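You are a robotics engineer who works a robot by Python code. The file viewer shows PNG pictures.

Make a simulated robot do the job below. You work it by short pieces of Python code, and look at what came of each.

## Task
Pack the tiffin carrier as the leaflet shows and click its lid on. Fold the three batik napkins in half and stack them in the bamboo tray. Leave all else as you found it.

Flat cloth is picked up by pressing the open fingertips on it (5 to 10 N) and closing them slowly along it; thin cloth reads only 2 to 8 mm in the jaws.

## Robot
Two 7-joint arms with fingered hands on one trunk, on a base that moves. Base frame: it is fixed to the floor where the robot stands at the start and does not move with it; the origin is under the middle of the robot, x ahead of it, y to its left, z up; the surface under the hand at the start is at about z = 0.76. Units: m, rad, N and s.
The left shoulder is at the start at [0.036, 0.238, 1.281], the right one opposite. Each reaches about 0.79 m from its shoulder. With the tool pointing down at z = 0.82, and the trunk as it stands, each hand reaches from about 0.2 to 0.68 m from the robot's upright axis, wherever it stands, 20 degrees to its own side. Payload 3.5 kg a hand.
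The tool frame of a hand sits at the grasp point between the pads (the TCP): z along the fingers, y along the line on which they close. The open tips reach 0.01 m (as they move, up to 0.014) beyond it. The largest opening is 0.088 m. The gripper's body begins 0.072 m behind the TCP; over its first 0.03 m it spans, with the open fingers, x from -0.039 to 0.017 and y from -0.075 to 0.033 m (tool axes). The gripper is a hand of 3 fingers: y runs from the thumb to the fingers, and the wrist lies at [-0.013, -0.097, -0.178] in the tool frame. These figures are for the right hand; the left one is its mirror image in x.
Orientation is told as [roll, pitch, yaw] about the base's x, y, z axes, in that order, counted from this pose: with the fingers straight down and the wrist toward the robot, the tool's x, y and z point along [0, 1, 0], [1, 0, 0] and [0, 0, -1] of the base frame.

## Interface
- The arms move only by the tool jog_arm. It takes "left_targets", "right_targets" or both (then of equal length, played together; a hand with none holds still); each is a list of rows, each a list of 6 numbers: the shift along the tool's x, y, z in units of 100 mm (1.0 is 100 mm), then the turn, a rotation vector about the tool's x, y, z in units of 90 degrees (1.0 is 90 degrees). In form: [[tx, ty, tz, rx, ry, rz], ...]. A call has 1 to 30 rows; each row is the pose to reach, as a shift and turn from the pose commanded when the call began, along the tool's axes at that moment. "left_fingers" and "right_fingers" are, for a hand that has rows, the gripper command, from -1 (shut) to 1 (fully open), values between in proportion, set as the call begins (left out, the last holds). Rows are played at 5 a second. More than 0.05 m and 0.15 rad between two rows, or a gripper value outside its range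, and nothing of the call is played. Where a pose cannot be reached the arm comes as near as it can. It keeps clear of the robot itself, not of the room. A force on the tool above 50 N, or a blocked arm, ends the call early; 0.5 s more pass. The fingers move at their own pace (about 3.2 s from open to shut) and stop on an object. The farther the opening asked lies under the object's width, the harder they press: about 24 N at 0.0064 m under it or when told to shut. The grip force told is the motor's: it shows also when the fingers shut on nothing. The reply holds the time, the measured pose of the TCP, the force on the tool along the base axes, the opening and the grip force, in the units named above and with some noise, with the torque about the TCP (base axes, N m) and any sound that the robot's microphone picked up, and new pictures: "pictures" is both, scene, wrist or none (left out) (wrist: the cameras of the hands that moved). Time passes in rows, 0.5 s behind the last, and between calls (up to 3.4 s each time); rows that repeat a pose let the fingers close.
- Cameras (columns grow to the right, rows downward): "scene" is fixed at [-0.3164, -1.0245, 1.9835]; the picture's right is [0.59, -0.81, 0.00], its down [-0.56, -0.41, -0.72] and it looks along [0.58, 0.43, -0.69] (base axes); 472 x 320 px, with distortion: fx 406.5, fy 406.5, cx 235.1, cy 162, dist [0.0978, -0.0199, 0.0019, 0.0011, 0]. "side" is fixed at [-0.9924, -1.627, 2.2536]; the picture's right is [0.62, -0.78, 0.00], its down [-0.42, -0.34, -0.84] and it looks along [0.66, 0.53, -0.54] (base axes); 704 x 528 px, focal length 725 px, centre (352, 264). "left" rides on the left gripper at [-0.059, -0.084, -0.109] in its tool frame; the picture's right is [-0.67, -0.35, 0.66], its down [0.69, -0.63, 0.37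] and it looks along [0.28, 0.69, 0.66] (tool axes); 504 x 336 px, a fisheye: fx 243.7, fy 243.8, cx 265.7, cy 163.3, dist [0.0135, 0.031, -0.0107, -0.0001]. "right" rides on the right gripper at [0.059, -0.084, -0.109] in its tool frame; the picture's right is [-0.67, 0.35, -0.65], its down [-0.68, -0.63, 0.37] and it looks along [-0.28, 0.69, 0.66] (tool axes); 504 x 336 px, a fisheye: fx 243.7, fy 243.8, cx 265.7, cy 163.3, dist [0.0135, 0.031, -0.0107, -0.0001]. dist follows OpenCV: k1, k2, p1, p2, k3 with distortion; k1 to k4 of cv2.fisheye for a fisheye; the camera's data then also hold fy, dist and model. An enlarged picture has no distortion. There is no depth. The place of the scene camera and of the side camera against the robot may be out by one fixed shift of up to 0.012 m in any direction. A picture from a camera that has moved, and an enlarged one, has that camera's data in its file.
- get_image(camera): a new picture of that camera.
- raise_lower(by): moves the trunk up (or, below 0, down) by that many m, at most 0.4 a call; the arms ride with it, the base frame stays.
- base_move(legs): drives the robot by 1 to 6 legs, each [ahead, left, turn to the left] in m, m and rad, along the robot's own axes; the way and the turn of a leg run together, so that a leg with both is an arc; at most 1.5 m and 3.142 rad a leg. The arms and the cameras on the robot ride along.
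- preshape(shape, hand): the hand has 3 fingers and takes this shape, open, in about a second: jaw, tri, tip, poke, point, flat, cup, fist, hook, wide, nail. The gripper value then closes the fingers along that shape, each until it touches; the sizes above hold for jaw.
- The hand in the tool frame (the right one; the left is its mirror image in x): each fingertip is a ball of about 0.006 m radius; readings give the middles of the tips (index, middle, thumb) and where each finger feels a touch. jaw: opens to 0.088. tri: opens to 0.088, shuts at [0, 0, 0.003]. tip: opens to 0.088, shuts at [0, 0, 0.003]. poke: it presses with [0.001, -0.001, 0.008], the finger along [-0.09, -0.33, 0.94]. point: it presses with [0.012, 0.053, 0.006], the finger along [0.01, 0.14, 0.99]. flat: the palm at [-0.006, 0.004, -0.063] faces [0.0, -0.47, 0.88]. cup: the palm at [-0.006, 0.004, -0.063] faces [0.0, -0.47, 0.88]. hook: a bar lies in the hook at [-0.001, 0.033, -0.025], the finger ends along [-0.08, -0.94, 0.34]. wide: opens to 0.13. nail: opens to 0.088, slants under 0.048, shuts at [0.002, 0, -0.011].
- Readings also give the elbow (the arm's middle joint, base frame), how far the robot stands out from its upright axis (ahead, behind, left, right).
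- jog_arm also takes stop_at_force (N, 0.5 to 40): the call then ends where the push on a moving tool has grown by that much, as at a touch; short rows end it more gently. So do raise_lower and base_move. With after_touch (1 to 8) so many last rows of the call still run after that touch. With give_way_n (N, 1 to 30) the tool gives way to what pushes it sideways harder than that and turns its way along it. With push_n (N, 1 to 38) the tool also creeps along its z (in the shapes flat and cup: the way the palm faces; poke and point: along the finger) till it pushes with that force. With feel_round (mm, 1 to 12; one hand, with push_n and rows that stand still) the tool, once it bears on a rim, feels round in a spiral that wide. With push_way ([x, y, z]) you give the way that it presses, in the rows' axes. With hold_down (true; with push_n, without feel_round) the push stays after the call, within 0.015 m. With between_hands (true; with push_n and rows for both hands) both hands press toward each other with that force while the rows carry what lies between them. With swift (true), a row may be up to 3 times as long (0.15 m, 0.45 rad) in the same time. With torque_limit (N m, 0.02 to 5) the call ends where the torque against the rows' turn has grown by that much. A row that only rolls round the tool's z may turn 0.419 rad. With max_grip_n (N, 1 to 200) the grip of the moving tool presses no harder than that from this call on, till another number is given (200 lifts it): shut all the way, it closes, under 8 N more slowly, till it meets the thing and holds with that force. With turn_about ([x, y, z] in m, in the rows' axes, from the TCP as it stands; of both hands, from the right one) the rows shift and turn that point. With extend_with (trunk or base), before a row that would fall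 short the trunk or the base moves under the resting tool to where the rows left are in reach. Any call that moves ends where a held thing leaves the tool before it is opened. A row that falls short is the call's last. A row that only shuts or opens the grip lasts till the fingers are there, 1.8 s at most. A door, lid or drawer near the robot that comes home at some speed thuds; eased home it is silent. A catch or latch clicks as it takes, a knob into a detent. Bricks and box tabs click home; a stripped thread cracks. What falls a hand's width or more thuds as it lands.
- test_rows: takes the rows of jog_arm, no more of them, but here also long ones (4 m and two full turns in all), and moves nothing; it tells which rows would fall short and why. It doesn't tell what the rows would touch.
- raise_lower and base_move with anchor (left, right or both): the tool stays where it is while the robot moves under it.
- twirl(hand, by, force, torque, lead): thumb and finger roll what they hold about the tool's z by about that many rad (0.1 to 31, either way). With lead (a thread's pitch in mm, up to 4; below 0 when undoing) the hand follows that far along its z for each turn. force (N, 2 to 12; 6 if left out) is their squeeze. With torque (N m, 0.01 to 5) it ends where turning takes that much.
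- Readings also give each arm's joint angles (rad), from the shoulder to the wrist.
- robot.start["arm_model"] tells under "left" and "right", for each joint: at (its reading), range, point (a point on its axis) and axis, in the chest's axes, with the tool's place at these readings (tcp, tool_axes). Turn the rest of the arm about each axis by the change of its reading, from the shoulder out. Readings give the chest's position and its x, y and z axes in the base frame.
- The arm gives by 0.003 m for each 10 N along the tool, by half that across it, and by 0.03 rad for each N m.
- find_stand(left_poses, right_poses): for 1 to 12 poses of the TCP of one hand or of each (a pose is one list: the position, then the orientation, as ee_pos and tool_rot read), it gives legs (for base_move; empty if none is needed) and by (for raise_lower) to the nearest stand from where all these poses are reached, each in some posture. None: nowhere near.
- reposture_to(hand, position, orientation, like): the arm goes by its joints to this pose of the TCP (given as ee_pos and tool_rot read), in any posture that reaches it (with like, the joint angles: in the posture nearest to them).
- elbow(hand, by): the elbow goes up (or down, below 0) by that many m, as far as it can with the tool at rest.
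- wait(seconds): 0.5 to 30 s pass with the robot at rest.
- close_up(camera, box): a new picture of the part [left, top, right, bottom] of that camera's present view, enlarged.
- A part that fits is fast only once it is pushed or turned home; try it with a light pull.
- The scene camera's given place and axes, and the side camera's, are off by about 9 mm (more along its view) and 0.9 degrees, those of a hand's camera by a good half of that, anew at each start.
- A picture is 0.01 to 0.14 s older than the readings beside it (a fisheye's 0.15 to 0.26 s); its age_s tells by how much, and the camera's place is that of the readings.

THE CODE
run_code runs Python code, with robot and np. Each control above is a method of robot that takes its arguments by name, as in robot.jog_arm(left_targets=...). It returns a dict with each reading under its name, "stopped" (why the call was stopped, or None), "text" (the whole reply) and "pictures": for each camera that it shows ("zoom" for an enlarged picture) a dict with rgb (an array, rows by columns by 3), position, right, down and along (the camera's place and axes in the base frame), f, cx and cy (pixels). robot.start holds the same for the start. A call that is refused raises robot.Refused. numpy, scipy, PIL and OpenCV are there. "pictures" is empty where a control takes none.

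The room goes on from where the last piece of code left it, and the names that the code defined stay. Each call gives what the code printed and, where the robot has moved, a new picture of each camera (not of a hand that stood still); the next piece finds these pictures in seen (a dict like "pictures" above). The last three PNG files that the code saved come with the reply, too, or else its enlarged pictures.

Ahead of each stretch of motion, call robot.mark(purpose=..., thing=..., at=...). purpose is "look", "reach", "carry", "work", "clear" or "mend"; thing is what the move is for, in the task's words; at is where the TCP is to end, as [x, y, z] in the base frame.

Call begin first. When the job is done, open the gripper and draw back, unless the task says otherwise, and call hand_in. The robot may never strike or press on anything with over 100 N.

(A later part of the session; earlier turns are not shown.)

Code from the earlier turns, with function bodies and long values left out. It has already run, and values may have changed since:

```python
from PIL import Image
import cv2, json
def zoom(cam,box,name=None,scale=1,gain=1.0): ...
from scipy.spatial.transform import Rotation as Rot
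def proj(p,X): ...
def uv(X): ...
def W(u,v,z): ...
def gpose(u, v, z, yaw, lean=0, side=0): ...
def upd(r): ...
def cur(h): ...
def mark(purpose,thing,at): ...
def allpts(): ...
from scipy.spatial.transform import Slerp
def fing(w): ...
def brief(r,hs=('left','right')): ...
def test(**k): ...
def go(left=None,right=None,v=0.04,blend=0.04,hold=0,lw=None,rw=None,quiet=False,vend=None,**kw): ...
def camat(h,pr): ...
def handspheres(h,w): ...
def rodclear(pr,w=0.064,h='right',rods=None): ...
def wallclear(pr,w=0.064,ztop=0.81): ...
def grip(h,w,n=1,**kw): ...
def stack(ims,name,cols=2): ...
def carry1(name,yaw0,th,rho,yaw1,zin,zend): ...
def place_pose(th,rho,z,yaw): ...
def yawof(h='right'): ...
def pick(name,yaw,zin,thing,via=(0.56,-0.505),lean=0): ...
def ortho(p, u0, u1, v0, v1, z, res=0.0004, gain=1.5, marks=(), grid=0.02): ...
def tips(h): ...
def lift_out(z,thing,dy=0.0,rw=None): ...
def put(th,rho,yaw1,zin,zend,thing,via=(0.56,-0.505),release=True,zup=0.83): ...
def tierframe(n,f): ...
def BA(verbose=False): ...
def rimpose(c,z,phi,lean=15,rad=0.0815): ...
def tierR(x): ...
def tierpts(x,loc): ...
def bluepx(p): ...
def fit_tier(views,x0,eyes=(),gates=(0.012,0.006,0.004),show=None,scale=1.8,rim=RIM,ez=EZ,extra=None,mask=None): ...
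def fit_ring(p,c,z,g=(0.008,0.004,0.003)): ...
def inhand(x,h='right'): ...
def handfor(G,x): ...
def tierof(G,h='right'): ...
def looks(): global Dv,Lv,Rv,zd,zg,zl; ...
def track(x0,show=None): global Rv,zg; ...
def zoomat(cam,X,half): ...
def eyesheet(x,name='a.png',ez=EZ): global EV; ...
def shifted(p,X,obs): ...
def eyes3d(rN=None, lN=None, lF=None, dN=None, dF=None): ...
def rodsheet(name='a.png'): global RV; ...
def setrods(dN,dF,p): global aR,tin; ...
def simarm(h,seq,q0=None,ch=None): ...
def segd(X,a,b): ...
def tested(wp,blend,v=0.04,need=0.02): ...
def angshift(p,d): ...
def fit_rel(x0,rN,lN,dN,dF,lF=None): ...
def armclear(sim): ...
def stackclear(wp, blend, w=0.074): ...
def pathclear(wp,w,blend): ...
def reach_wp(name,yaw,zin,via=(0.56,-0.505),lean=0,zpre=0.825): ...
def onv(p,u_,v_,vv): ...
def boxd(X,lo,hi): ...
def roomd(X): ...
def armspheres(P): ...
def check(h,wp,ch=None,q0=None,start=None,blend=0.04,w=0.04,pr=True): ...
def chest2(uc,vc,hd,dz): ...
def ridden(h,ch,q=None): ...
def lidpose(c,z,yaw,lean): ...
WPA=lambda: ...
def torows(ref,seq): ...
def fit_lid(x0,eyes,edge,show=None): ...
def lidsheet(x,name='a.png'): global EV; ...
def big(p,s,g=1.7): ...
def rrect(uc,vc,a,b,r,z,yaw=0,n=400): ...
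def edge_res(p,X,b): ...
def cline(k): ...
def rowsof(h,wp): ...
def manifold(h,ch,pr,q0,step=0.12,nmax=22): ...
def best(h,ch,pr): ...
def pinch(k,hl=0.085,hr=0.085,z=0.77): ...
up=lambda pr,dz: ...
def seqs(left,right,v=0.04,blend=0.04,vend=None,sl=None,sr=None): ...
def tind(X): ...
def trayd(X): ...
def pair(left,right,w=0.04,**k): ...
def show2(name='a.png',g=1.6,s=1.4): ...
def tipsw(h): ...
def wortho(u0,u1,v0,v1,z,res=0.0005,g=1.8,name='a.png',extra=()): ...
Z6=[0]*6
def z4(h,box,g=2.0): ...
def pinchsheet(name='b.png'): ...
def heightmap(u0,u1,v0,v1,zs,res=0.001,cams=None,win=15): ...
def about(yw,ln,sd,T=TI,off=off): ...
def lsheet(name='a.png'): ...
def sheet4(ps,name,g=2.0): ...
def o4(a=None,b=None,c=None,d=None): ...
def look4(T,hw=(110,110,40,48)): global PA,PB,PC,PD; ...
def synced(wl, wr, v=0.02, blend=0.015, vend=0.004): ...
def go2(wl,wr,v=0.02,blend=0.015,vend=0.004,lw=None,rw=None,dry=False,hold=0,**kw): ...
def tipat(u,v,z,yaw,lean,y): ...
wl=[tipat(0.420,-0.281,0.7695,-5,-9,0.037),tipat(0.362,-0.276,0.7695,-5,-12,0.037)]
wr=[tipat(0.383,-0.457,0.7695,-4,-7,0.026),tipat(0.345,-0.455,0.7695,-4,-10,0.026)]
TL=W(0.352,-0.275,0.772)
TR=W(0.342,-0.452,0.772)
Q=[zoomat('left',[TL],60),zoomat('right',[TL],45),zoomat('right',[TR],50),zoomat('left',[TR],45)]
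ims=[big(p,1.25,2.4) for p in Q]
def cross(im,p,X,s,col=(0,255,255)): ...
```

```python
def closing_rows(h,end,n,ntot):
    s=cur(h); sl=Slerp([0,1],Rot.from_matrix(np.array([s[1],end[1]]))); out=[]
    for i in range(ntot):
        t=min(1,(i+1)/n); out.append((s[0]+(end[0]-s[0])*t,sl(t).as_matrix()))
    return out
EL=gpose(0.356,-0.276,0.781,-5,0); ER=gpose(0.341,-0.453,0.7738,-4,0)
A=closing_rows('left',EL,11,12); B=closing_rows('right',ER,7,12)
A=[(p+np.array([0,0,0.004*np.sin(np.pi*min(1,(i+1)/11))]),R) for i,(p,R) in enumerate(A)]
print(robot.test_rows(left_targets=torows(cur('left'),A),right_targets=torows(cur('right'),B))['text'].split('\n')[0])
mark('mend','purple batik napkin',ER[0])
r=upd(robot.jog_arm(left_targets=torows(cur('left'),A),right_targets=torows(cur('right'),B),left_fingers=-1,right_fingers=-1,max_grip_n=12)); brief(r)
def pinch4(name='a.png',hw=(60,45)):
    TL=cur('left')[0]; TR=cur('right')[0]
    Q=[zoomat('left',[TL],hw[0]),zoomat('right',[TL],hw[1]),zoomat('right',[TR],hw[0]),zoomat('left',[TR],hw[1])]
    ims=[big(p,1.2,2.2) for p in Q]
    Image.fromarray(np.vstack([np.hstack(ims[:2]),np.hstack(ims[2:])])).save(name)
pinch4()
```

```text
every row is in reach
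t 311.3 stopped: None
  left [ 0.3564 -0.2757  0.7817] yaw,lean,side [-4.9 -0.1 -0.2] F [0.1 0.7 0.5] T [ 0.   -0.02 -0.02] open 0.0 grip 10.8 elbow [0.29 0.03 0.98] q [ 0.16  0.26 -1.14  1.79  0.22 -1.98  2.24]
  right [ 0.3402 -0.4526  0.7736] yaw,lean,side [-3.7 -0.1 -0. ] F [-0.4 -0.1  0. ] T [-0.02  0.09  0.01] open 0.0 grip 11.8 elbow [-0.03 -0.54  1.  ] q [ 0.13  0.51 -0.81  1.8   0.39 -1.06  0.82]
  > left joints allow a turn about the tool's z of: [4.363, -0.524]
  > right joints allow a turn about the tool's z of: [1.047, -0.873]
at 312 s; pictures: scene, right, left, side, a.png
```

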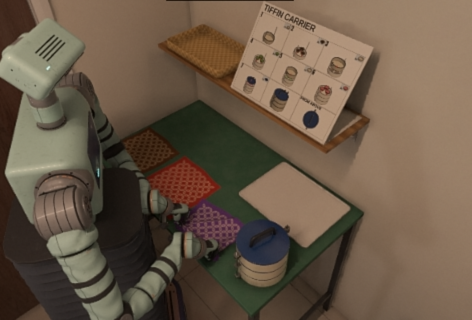

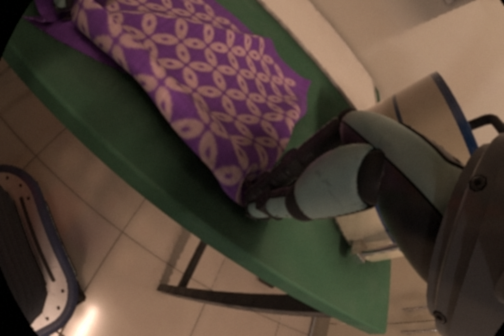

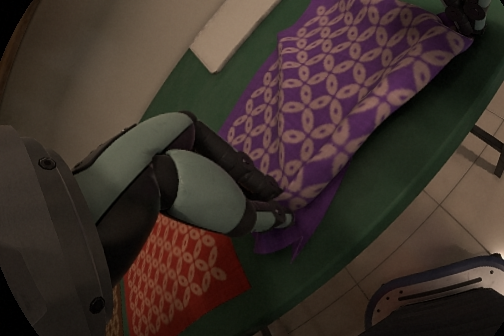

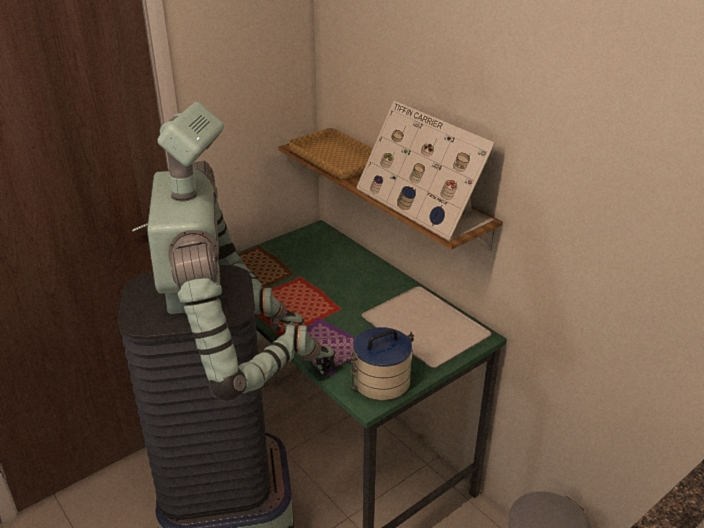

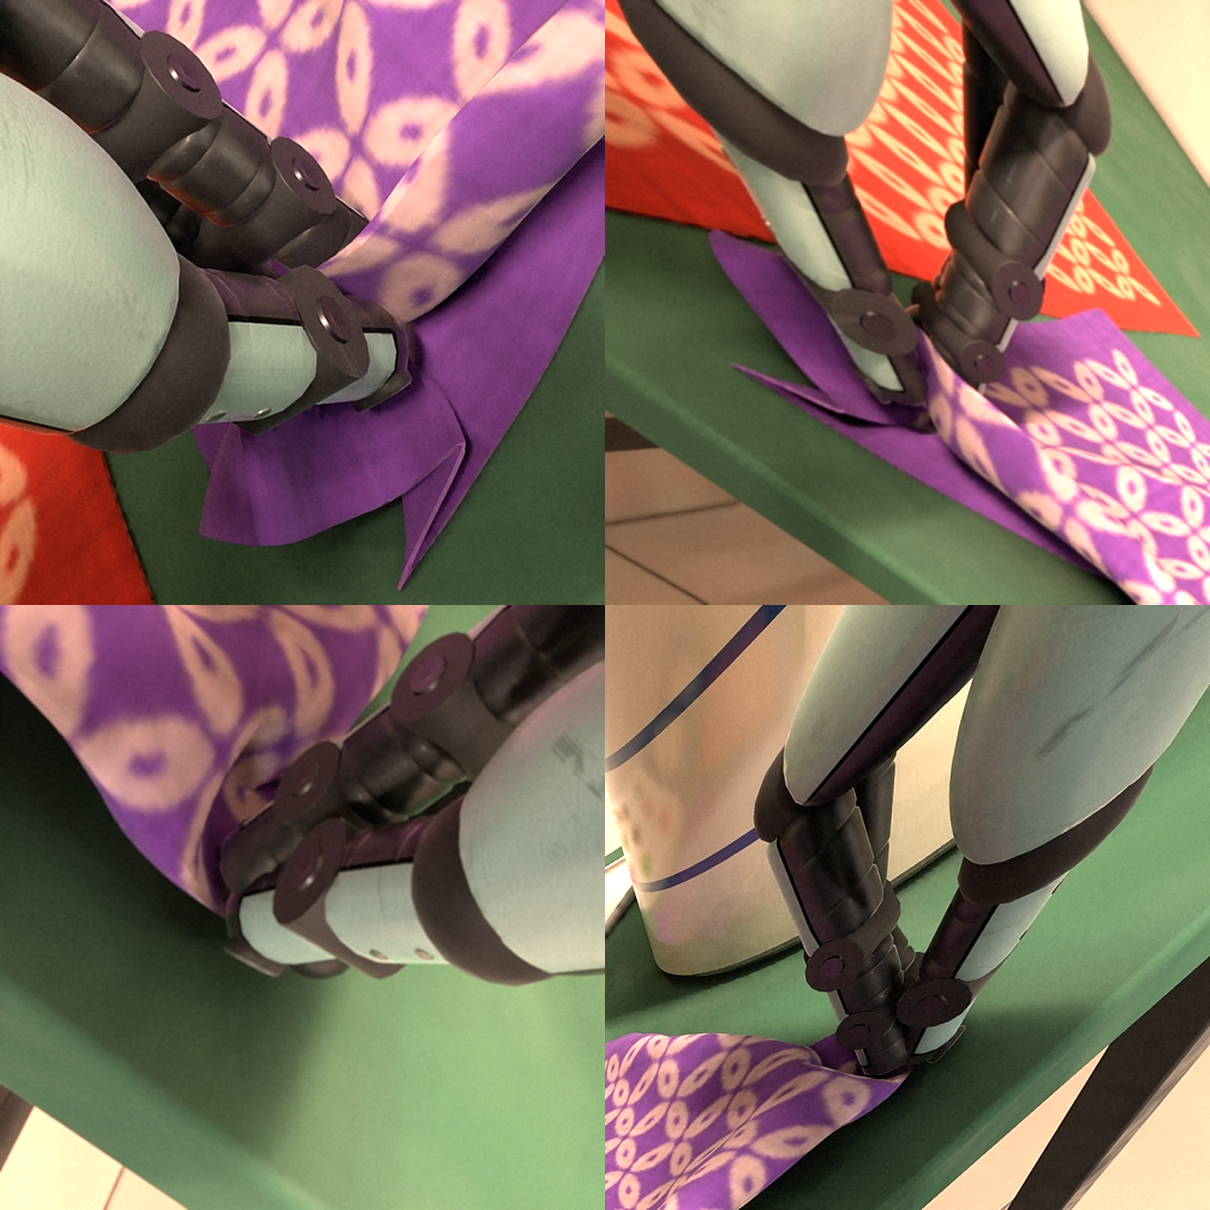

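```python
wl=[gpose(0.357,-0.274,0.815,-5,0)]; wr=[gpose(0.342,-0.453,0.805,-4,0)]
mark('mend','purple batik napkin',wr[-1][0])
r=go2(wl,wr,v=0.01)
pinch4(hw=(90,70))
z1=zoom('side',[280,280,400,400],'b.png',gain=1.6)
```

```text
t 313.3 stopped: None
  left [ 0.3563 -0.2745  0.8149] yaw,lean,side [-4.9  0.1  0.2] F [-0.9  0.4 -0.8] T [-0.1  -0.09 -0.07] open 0.0 grip 11.8 elbow [0.28 0.03 0.98] q [ 0.13  0.24 -1.09  1.9   0.26 -2.1   2.21]
  right [ 0.3425 -0.4535  0.8054] yaw,lean,side [-4.2  0.3 -0.3] F [ 0.1 -0.3 -3.1] T [ 0.04 -0.33 -0.05] open 0.0 grip 2.8 elbow [-0.03 -0.55  1.01] q [ 0.13  0.52 -0.78  1.9   0.44 -1.18  0.85]
  > left joints allow a turn about the tool's z of: [4.189, -0.524]
  > right joints allow a turn about the tool's z of: [1.047, -5.76]
at 316 s; pictures: scene, right, left, side, a.png, b.png
```

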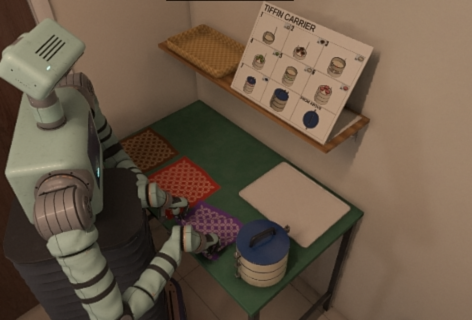

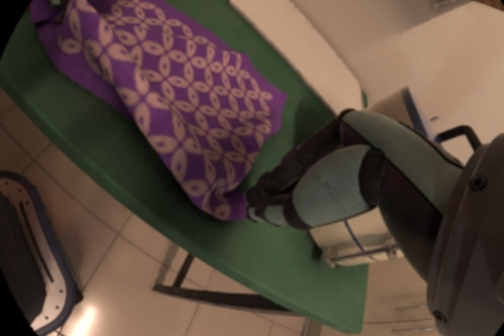

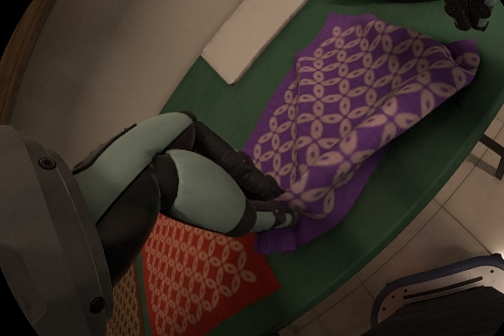

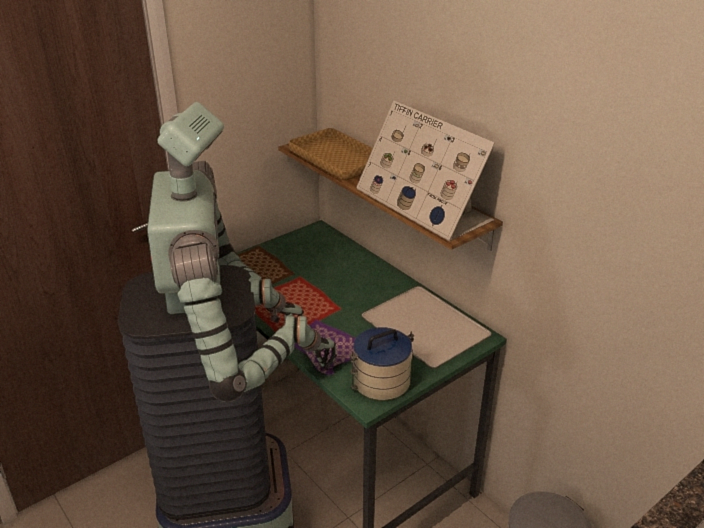

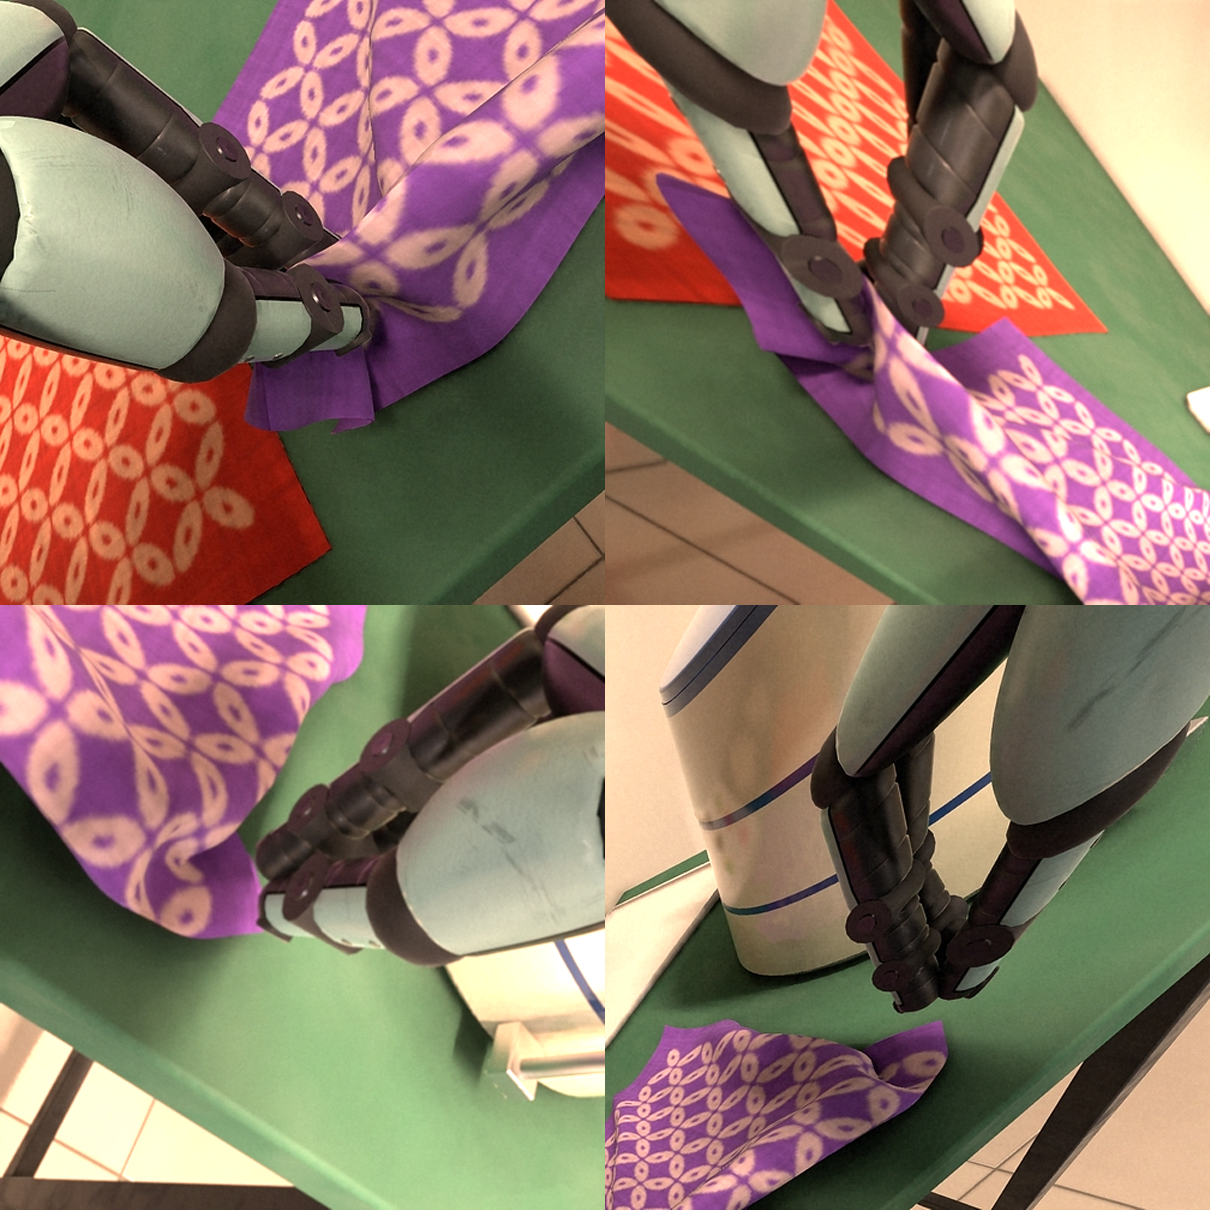

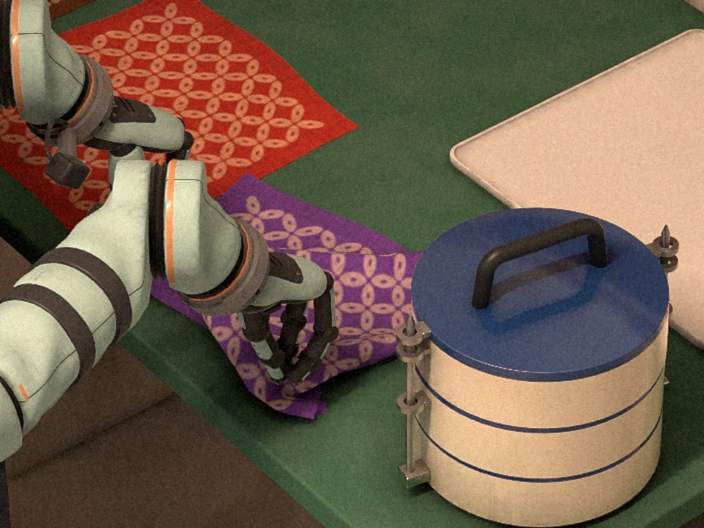

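```python
wl=[gpose(0.372,-0.273,0.818,-4,0),gpose(0.40,-0.272,0.798,-3,0),gpose(0.425,-0.272,0.776,-2,0)]
wr=[gpose(0.355,-0.453,0.815,-3,0),gpose(0.38,-0.452,0.82,-2,0),gpose(0.405,-0.450,0.82,0,0)]
pair(wl,wr,w=0.06,v=0.01,blend=0.01)
mark('mend','purple batik napkin',wl[-1][0])
r=go2(wl,wr,v=0.009,blend=0.008,rw=0.07)
wortho(0.28,0.62,-0.56,-0.21,0.761,name='a.png')
ps=zoomat('scene',[W(0.43,-0.36,0.77)],36)
Image.fromarray(big(ps,2.4,2.0)).save('b.png')
```

```text
10 rows; min gap hands,tiffin,tray [0.023 0.028 0.57 ] at rows [0 9 8]
t 319.4 stopped: None
  left [ 0.426  -0.2717  0.7762] yaw,lean,side [-1.9 -0.   0. ] F [-0.5 -0.   0.5] T [ 0.08 -0.08  0.07] open 0.0 grip 11.8 elbow [0.33 0.03 0.99] q [ 0.26  0.32 -1.04  1.71  0.3  -1.88  2.19]
  right [ 0.4053 -0.4496  0.8198] yaw,lean,side [-0.1 -0.   0.4] F [ 0.6 -0.3  1. ] T [-0.08  0.17  0.15] open 0.0729 grip 0.1 elbow [ 0.03 -0.55  1.01] q [ 0.32  0.45 -0.78  1.75  0.59 -1.19  0.77]
  > left joints allow a turn about the tool's z of: [6.283, -0.698]
  > right joints allow a turn about the tool's z of: [1.047, -4.712]
at 319 s; pictures: scene, right, left, side, a.png, b.png
```

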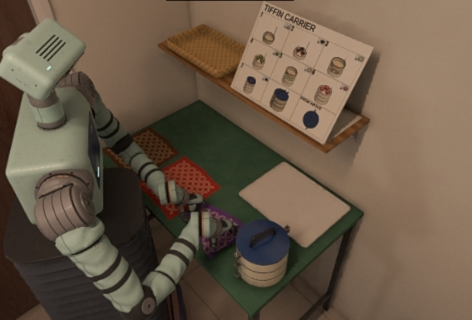

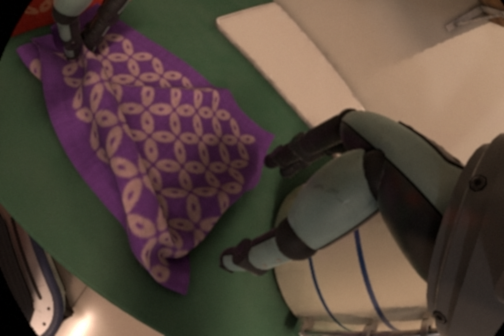

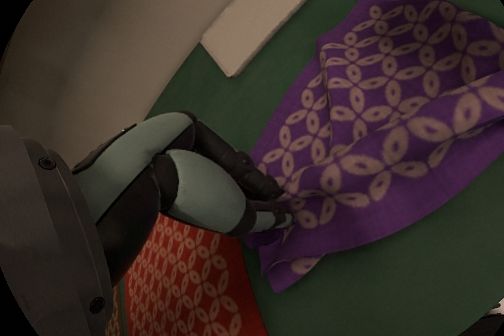

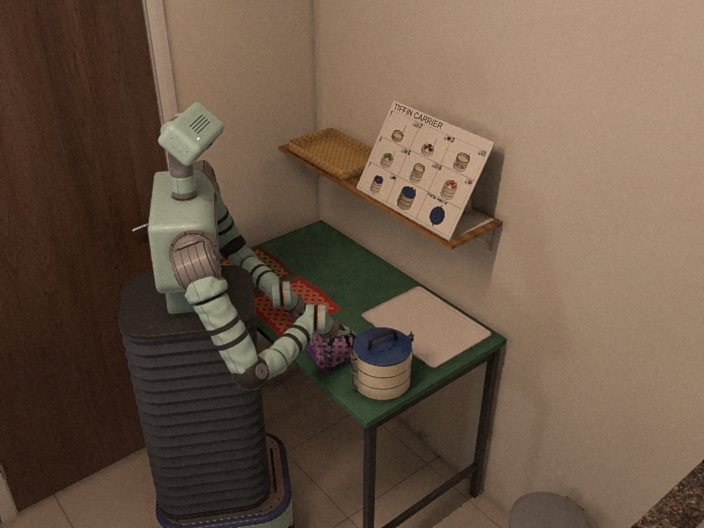

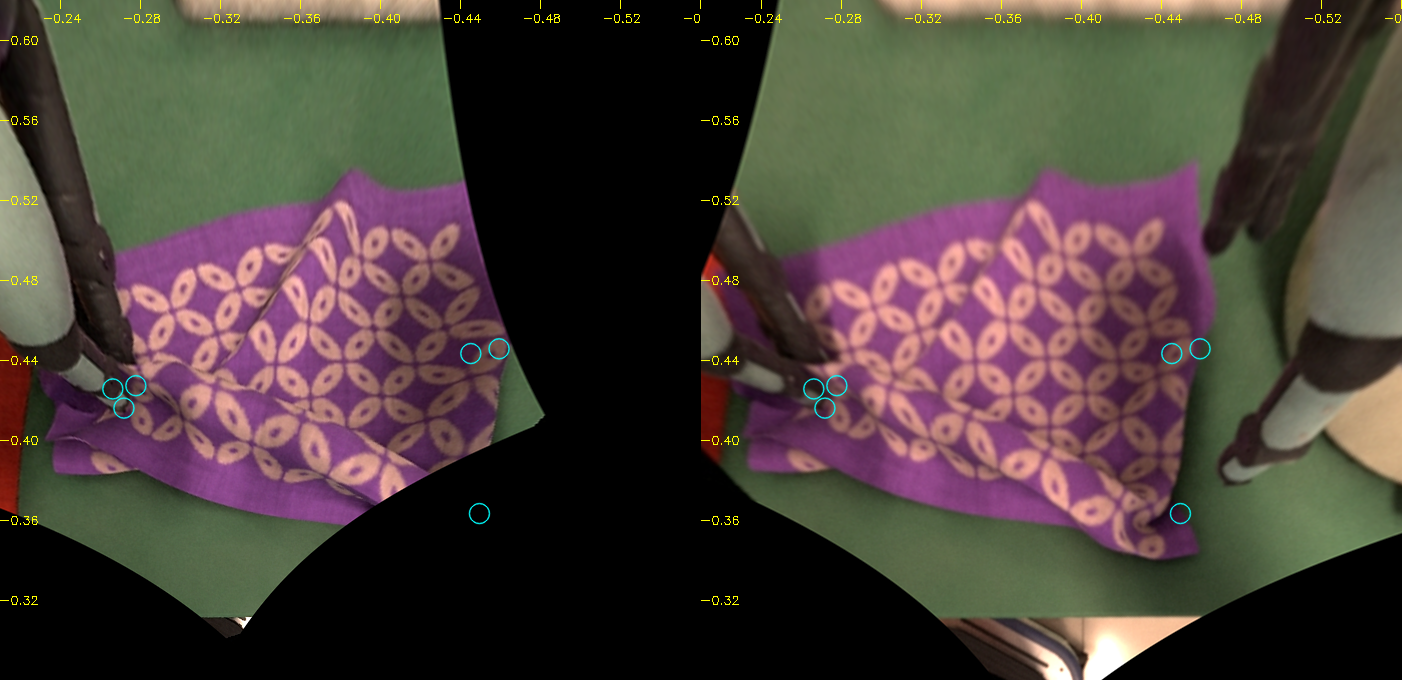

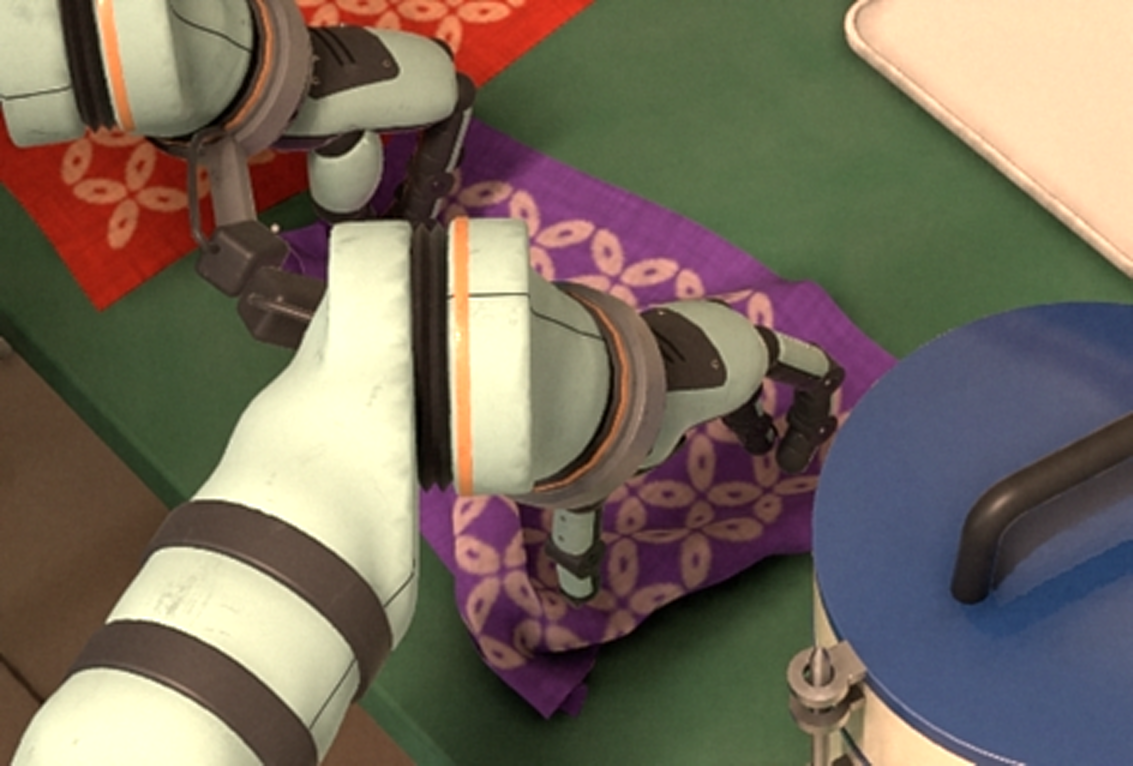

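```python
T=W(0.41,-0.425,0.765)
PA=zoomat('left',[T],70); PB=zoomat('right',[T],95); PC=zoomat('scene',[T],24); PD=zoomat('side',[T],28)
Image.fromarray(np.hstack([big(PA,1.4,2.2),big(PB,1.4,2.2)])).save('a.png')
Image.fromarray(np.hstack([ortho(p,0.33,0.55,-0.49,-0.35,0.761,0.0003,2.0,grid=0.02) for p in (PA,PB,PC)])).save('b.png')
```

```text
at 319 s; pictures: a.png, b.png
```

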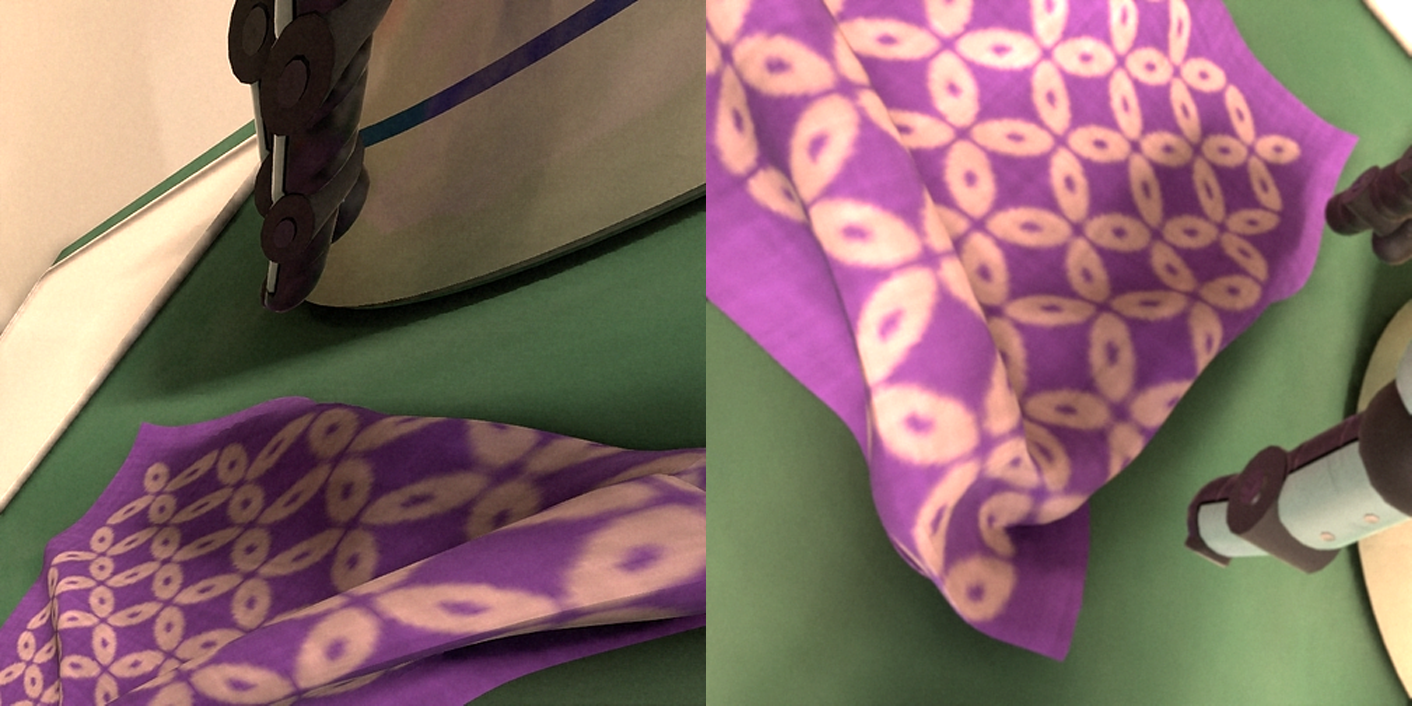

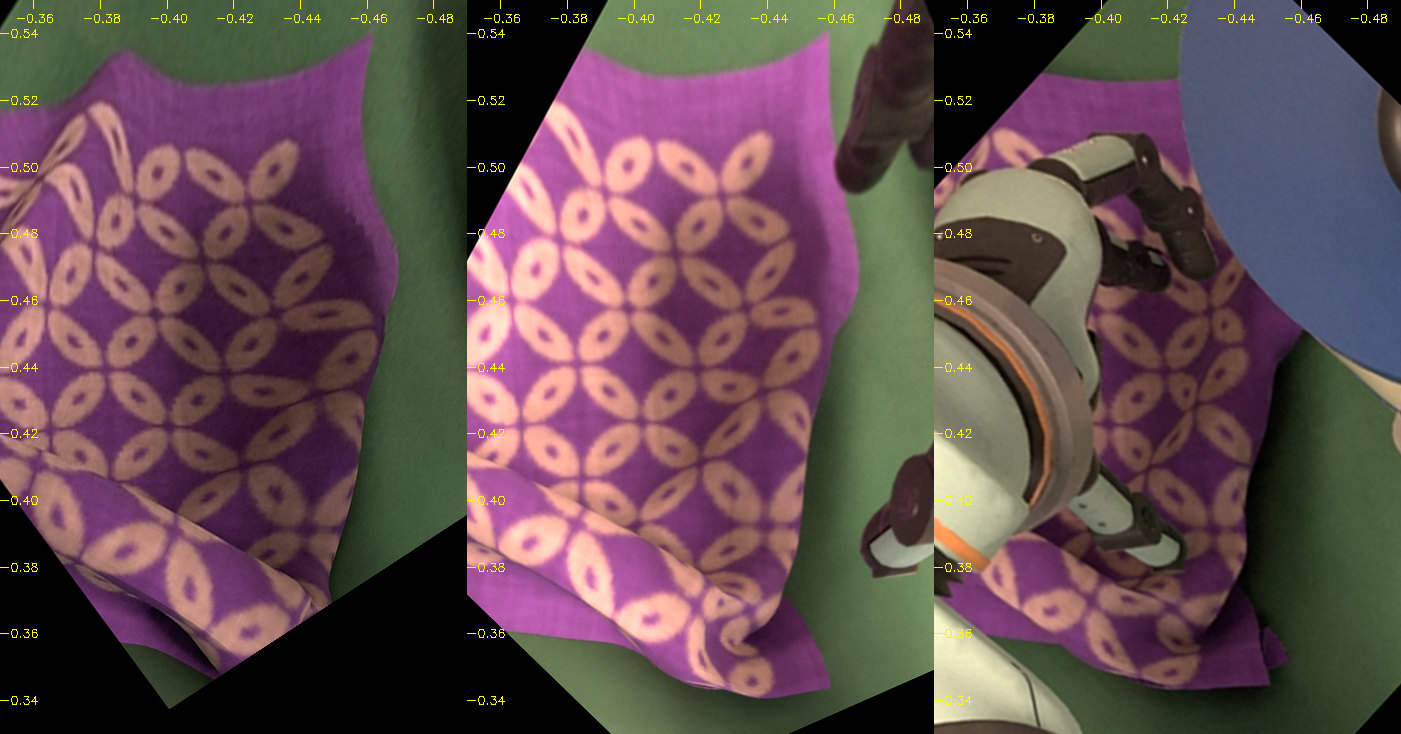

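```python
print('FRc',o4((142,423),(1357,138)))
print('edge bump',o4((305,397),(1305,285)))
print('flower',o4((158,493),(1252,148)))
T=W(0.52,-0.45,0.765)
PA=zoomat('left',[T],26); PB=zoomat('right',[T],32)
Image.fromarray(np.hstack([big(PA,1.4,2.6),big(PB,1.4,2.4)])).save('a.png')
```

```text
FRc (array([ 0.5315, -0.4554,  0.7665]), [0.0003, 0.0003])
edge bump (array([ 0.4617, -0.4664,  0.7633]), [0.0006, 0.0006])
flower (array([ 0.4937, -0.4267,  0.7588]), [0.0007, 0.0007])
at 319 s; pictures: a.png
```

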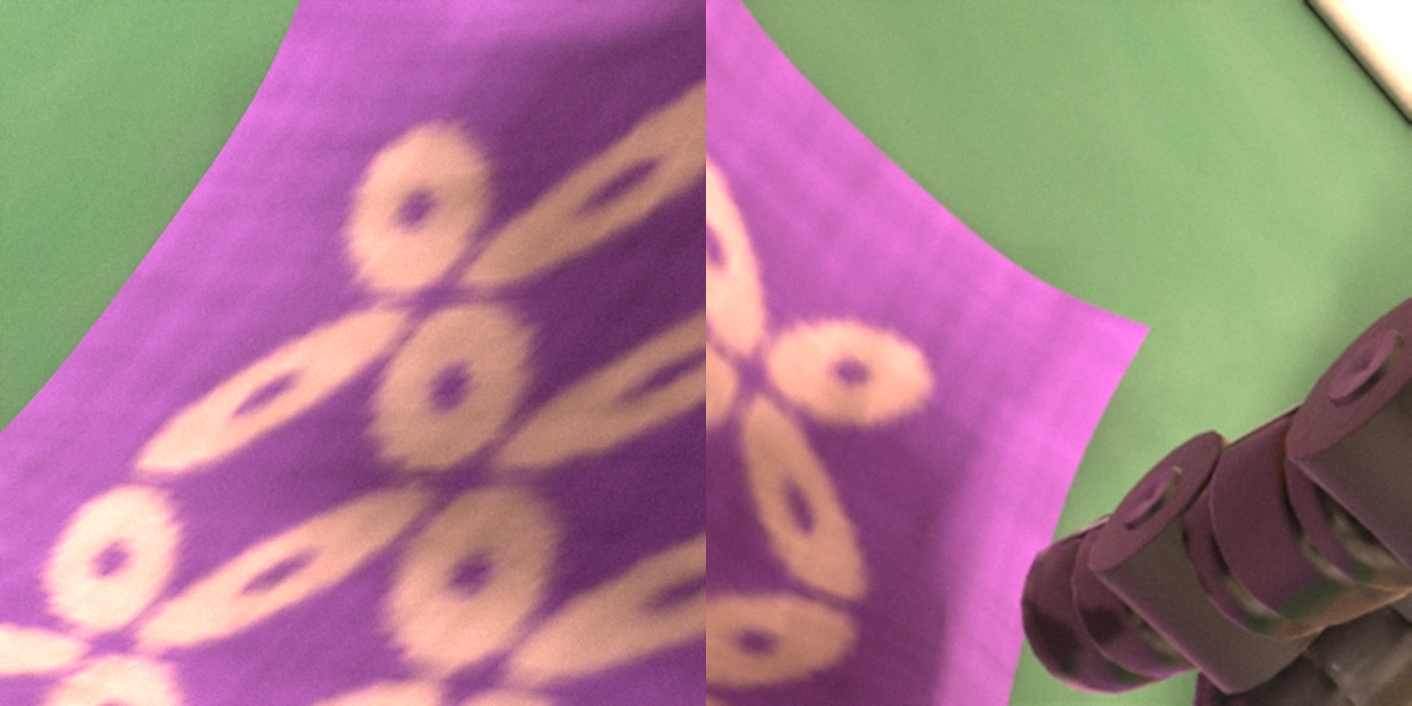

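```python
PG=gpose(0.5155,-0.4445,0.7695,-37,-1.5)
wr=[gpose(0.48,-0.445,0.815,-25,-1),up(PG,0.02),PG]
check('right',wr,blend=0.012); pair([cur('left')],wr,w=0.05,v=0.02,blend=0.012)
test(right=wr,v=0.02,blend=0.012)
mark('mend','purple batik napkin',PG[0])
r=go(right=wr,v=0.02,blend=0.012,vend=0.003,rw=0.048)
print(tipsw('right'))
def rsheet(name='a.png',hw=(60,40)):
    T=cur('right')[0]+np.array([0,0,-0.003])
    pa=zoomat('right',[T],hw[0]); pb=zoomat('left',[T],hw[1])
    Image.fromarray(np.hstack([big(pa,1.39,2.2),big(pb,1.39,2.4)])).save(name)
rsheet()
```

```text
right arm {'tiffin': 0.043} hand {'table': -0.001, 'tiffin': 0.008} err 0.0001 margin 0.37(j2) |q6|min 1.19 q [ 0.57 -0.03 -0.65  0.98  0.11 -1.21  1.38] elbow [ 0.16 -0.45  1.02]
13 rows; min gap hands,tiffin,tray [0.029 0.022 0.557] at rows [ 2  3 10]
13 rows; every row is in reach
right fingertips at the last pose, as now bent (base frame): [[0.44, -0.567, 0.764], [0.432, -0.579, 0.766], [0.384, -0.51, 0.769]]
t 322.6 stopped: None
  right [ 0.5158 -0.4443  0.7701] yaw,lean,side [-37.   -1.6  -0.2] F [-0.3 -1.3  4. ] T [0.06 0.14 0.22] open 0.0476 grip 0.0 elbow [ 0.16 -0.46  1.03] q [ 0.58 -0.01 -0.71  1.    0.16 -1.24  1.43]
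  > right_touch: [[0.0078, 0.0317, 0.01], [-0.0062, 0.0294, 0.0106], -]
  > right joints allow a turn about the tool's z of: [0.349, -1.571]
[[ 0.5423 -0.458   0.7659]
 [ 0.5342 -0.47    0.7662]
 [ 0.4917 -0.4265  0.7681]]
at 323 s; pictures: scene, right, side, a.png
```

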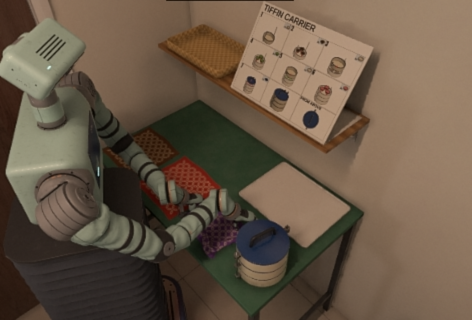

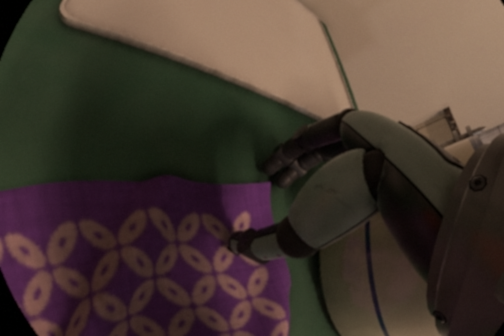

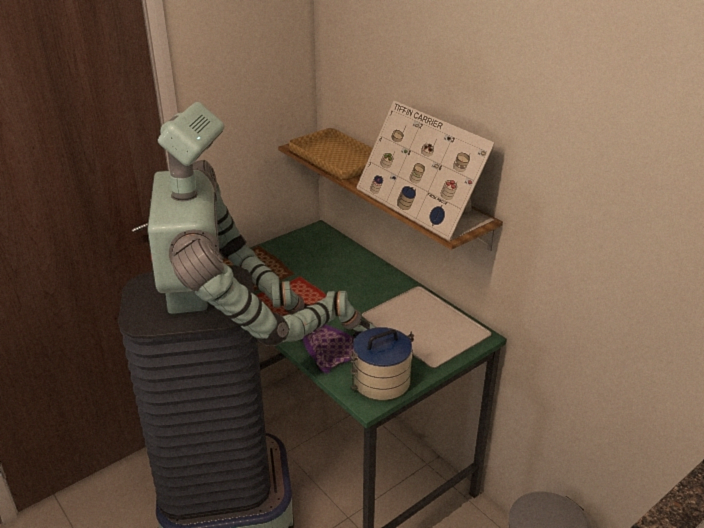

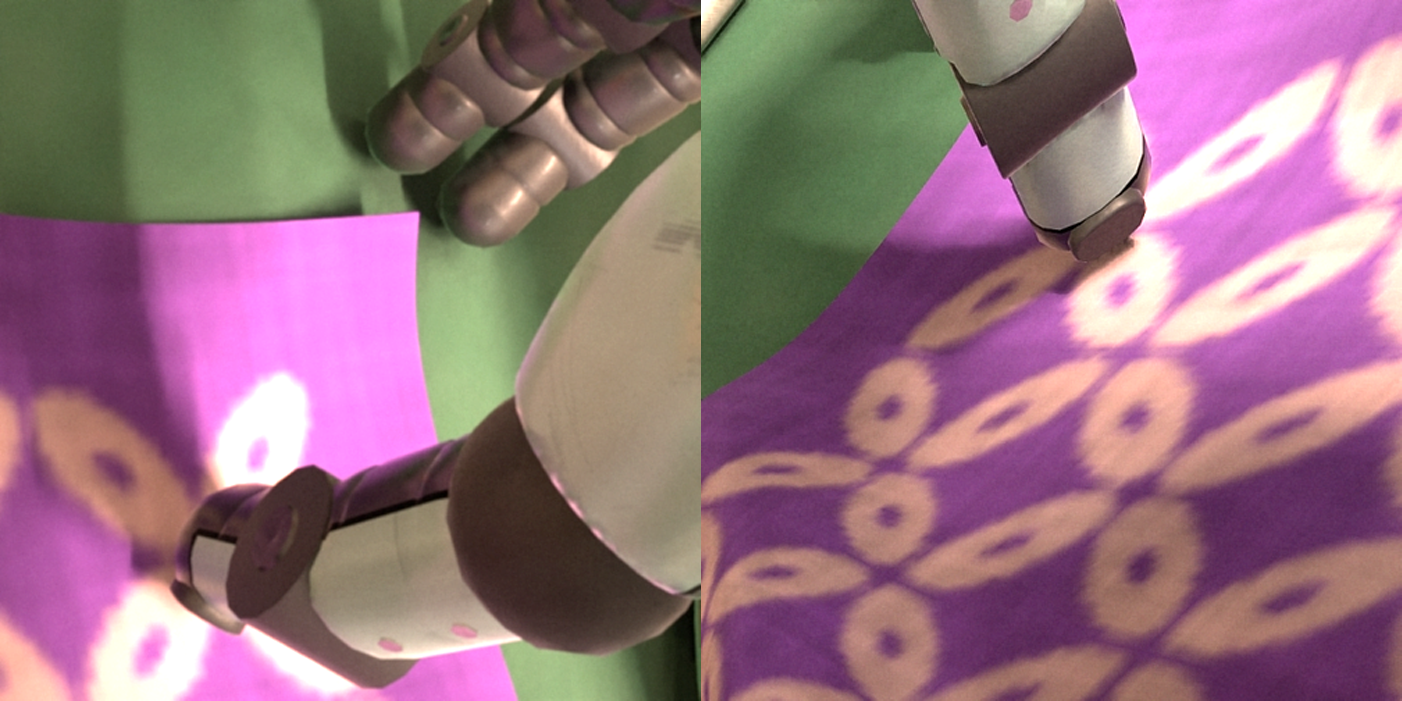

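```python
r=upd(robot.jog_arm(right_targets=[Z6]*2,right_fingers=-1,max_grip_n=12)); brief(r,['right']); print(r['right_fingertips'])
rsheet()
```

```text
t 325.6 stopped: None
  right [ 0.5166 -0.4438  0.7703] yaw,lean,side [-37.   -1.6  -0.2] F [ 2.4 -0.7  2.9] T [-0.06  0.06  0.11] open 0.0 grip 11.7 elbow [ 0.16 -0.46  1.03] q [ 0.59 -0.01 -0.71  1.    0.16 -1.24  1.43]
  > left_mean force: [-0.52, 0.06, 0.48]
  > right_mean force: [1.48, -2.13, 4.57]
  > right_touch: [-, [-0.0069, -0.0009, 0.0106], -]
  > right joints allow a turn about the tool's z of: [0.349, -1.571]
[[0.0026, 0.0007, 0.0032], [-0.0101, -0.0005, 0.0039], [-0.001, -0.0047, 0.0041]]
at 326 s; pictures: scene, right, side, a.png
```

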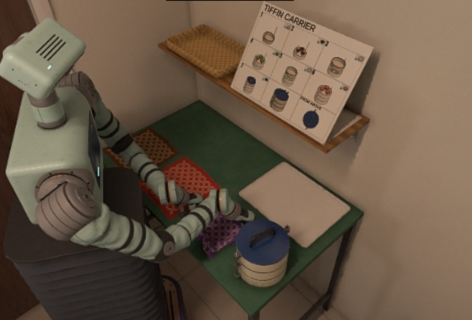

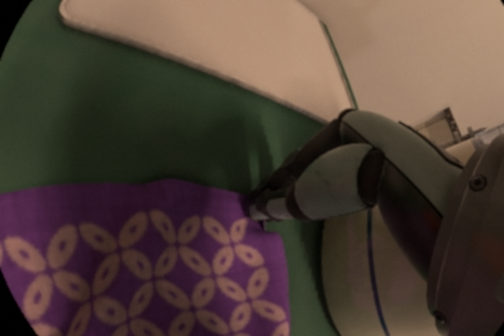

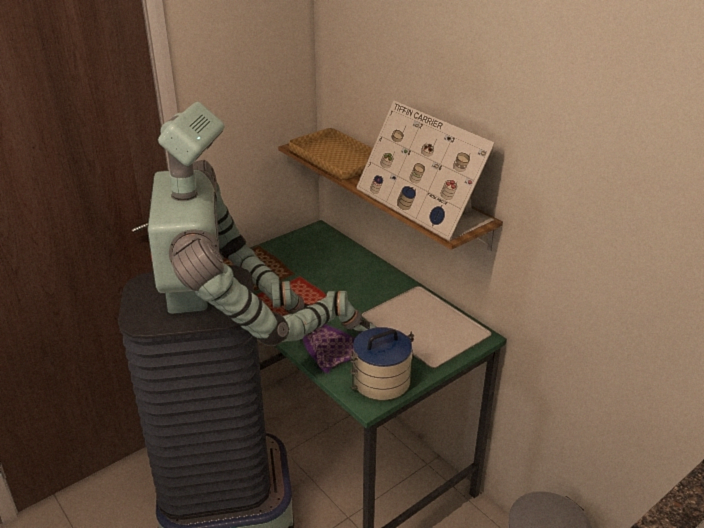

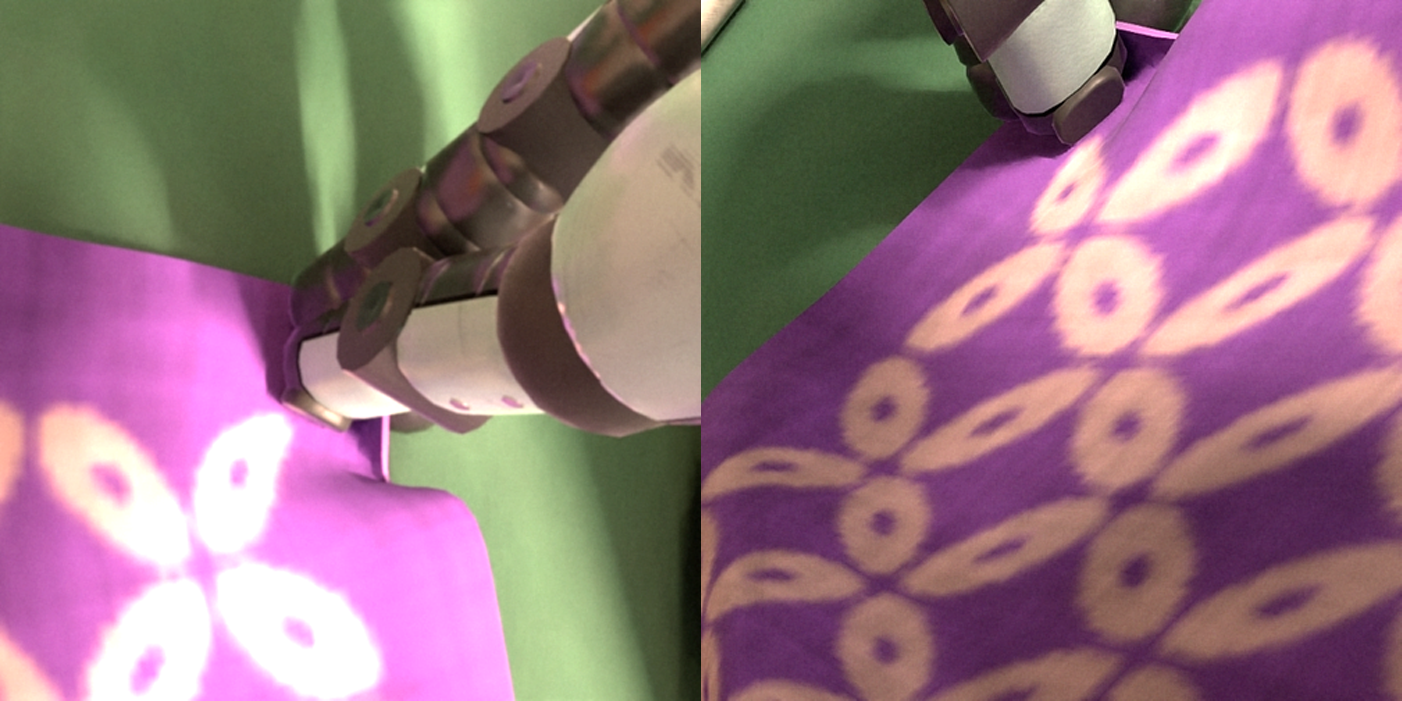

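```python
wr=[gpose(0.514,-0.442,0.80,-33,0),gpose(0.505,-0.438,0.84,-22,0)]
check('right',wr,blend=0.012); pair([cur('left')],wr,w=0.0,v=0.02,blend=0.012)
mark('mend','purple batik napkin',wr[-1][0])
r=go(right=wr,v=0.012,blend=0.012,vend=0.004)
look4(W(0.47,-0.36,0.79),(130,130,40,46))
```

```text
right arm {'tiffin': 0.046} hand {'table': 0.006, 'tiffin': 0.025} err 0.0001 margin 0.40(j2) |q6|min 1.25 q [ 0.52  0.13 -0.71  1.4   0.38 -1.38  1.16] elbow [ 0.13 -0.49  1.02]
7 rows; min gap hands,tiffin,tray [0.061 0.039 0.531] at rows [0 0 6]
t 328.1 stopped: None
  right [ 0.5032 -0.4381  0.8391] yaw,lean,side [-21.9  -0.2  -0.2] F [ 1.3 -0.7 -0.1] T [0.13 0.19 0.04] open 0.0 grip 11.9 elbow [ 0.14 -0.51  1.02] q [ 0.56  0.18 -0.78  1.42  0.43 -1.4   1.23]
  > right joints allow a turn about the tool's z of: [0.698, -1.92]
at 328 s; pictures: scene, right, side, a.png, b.png
```

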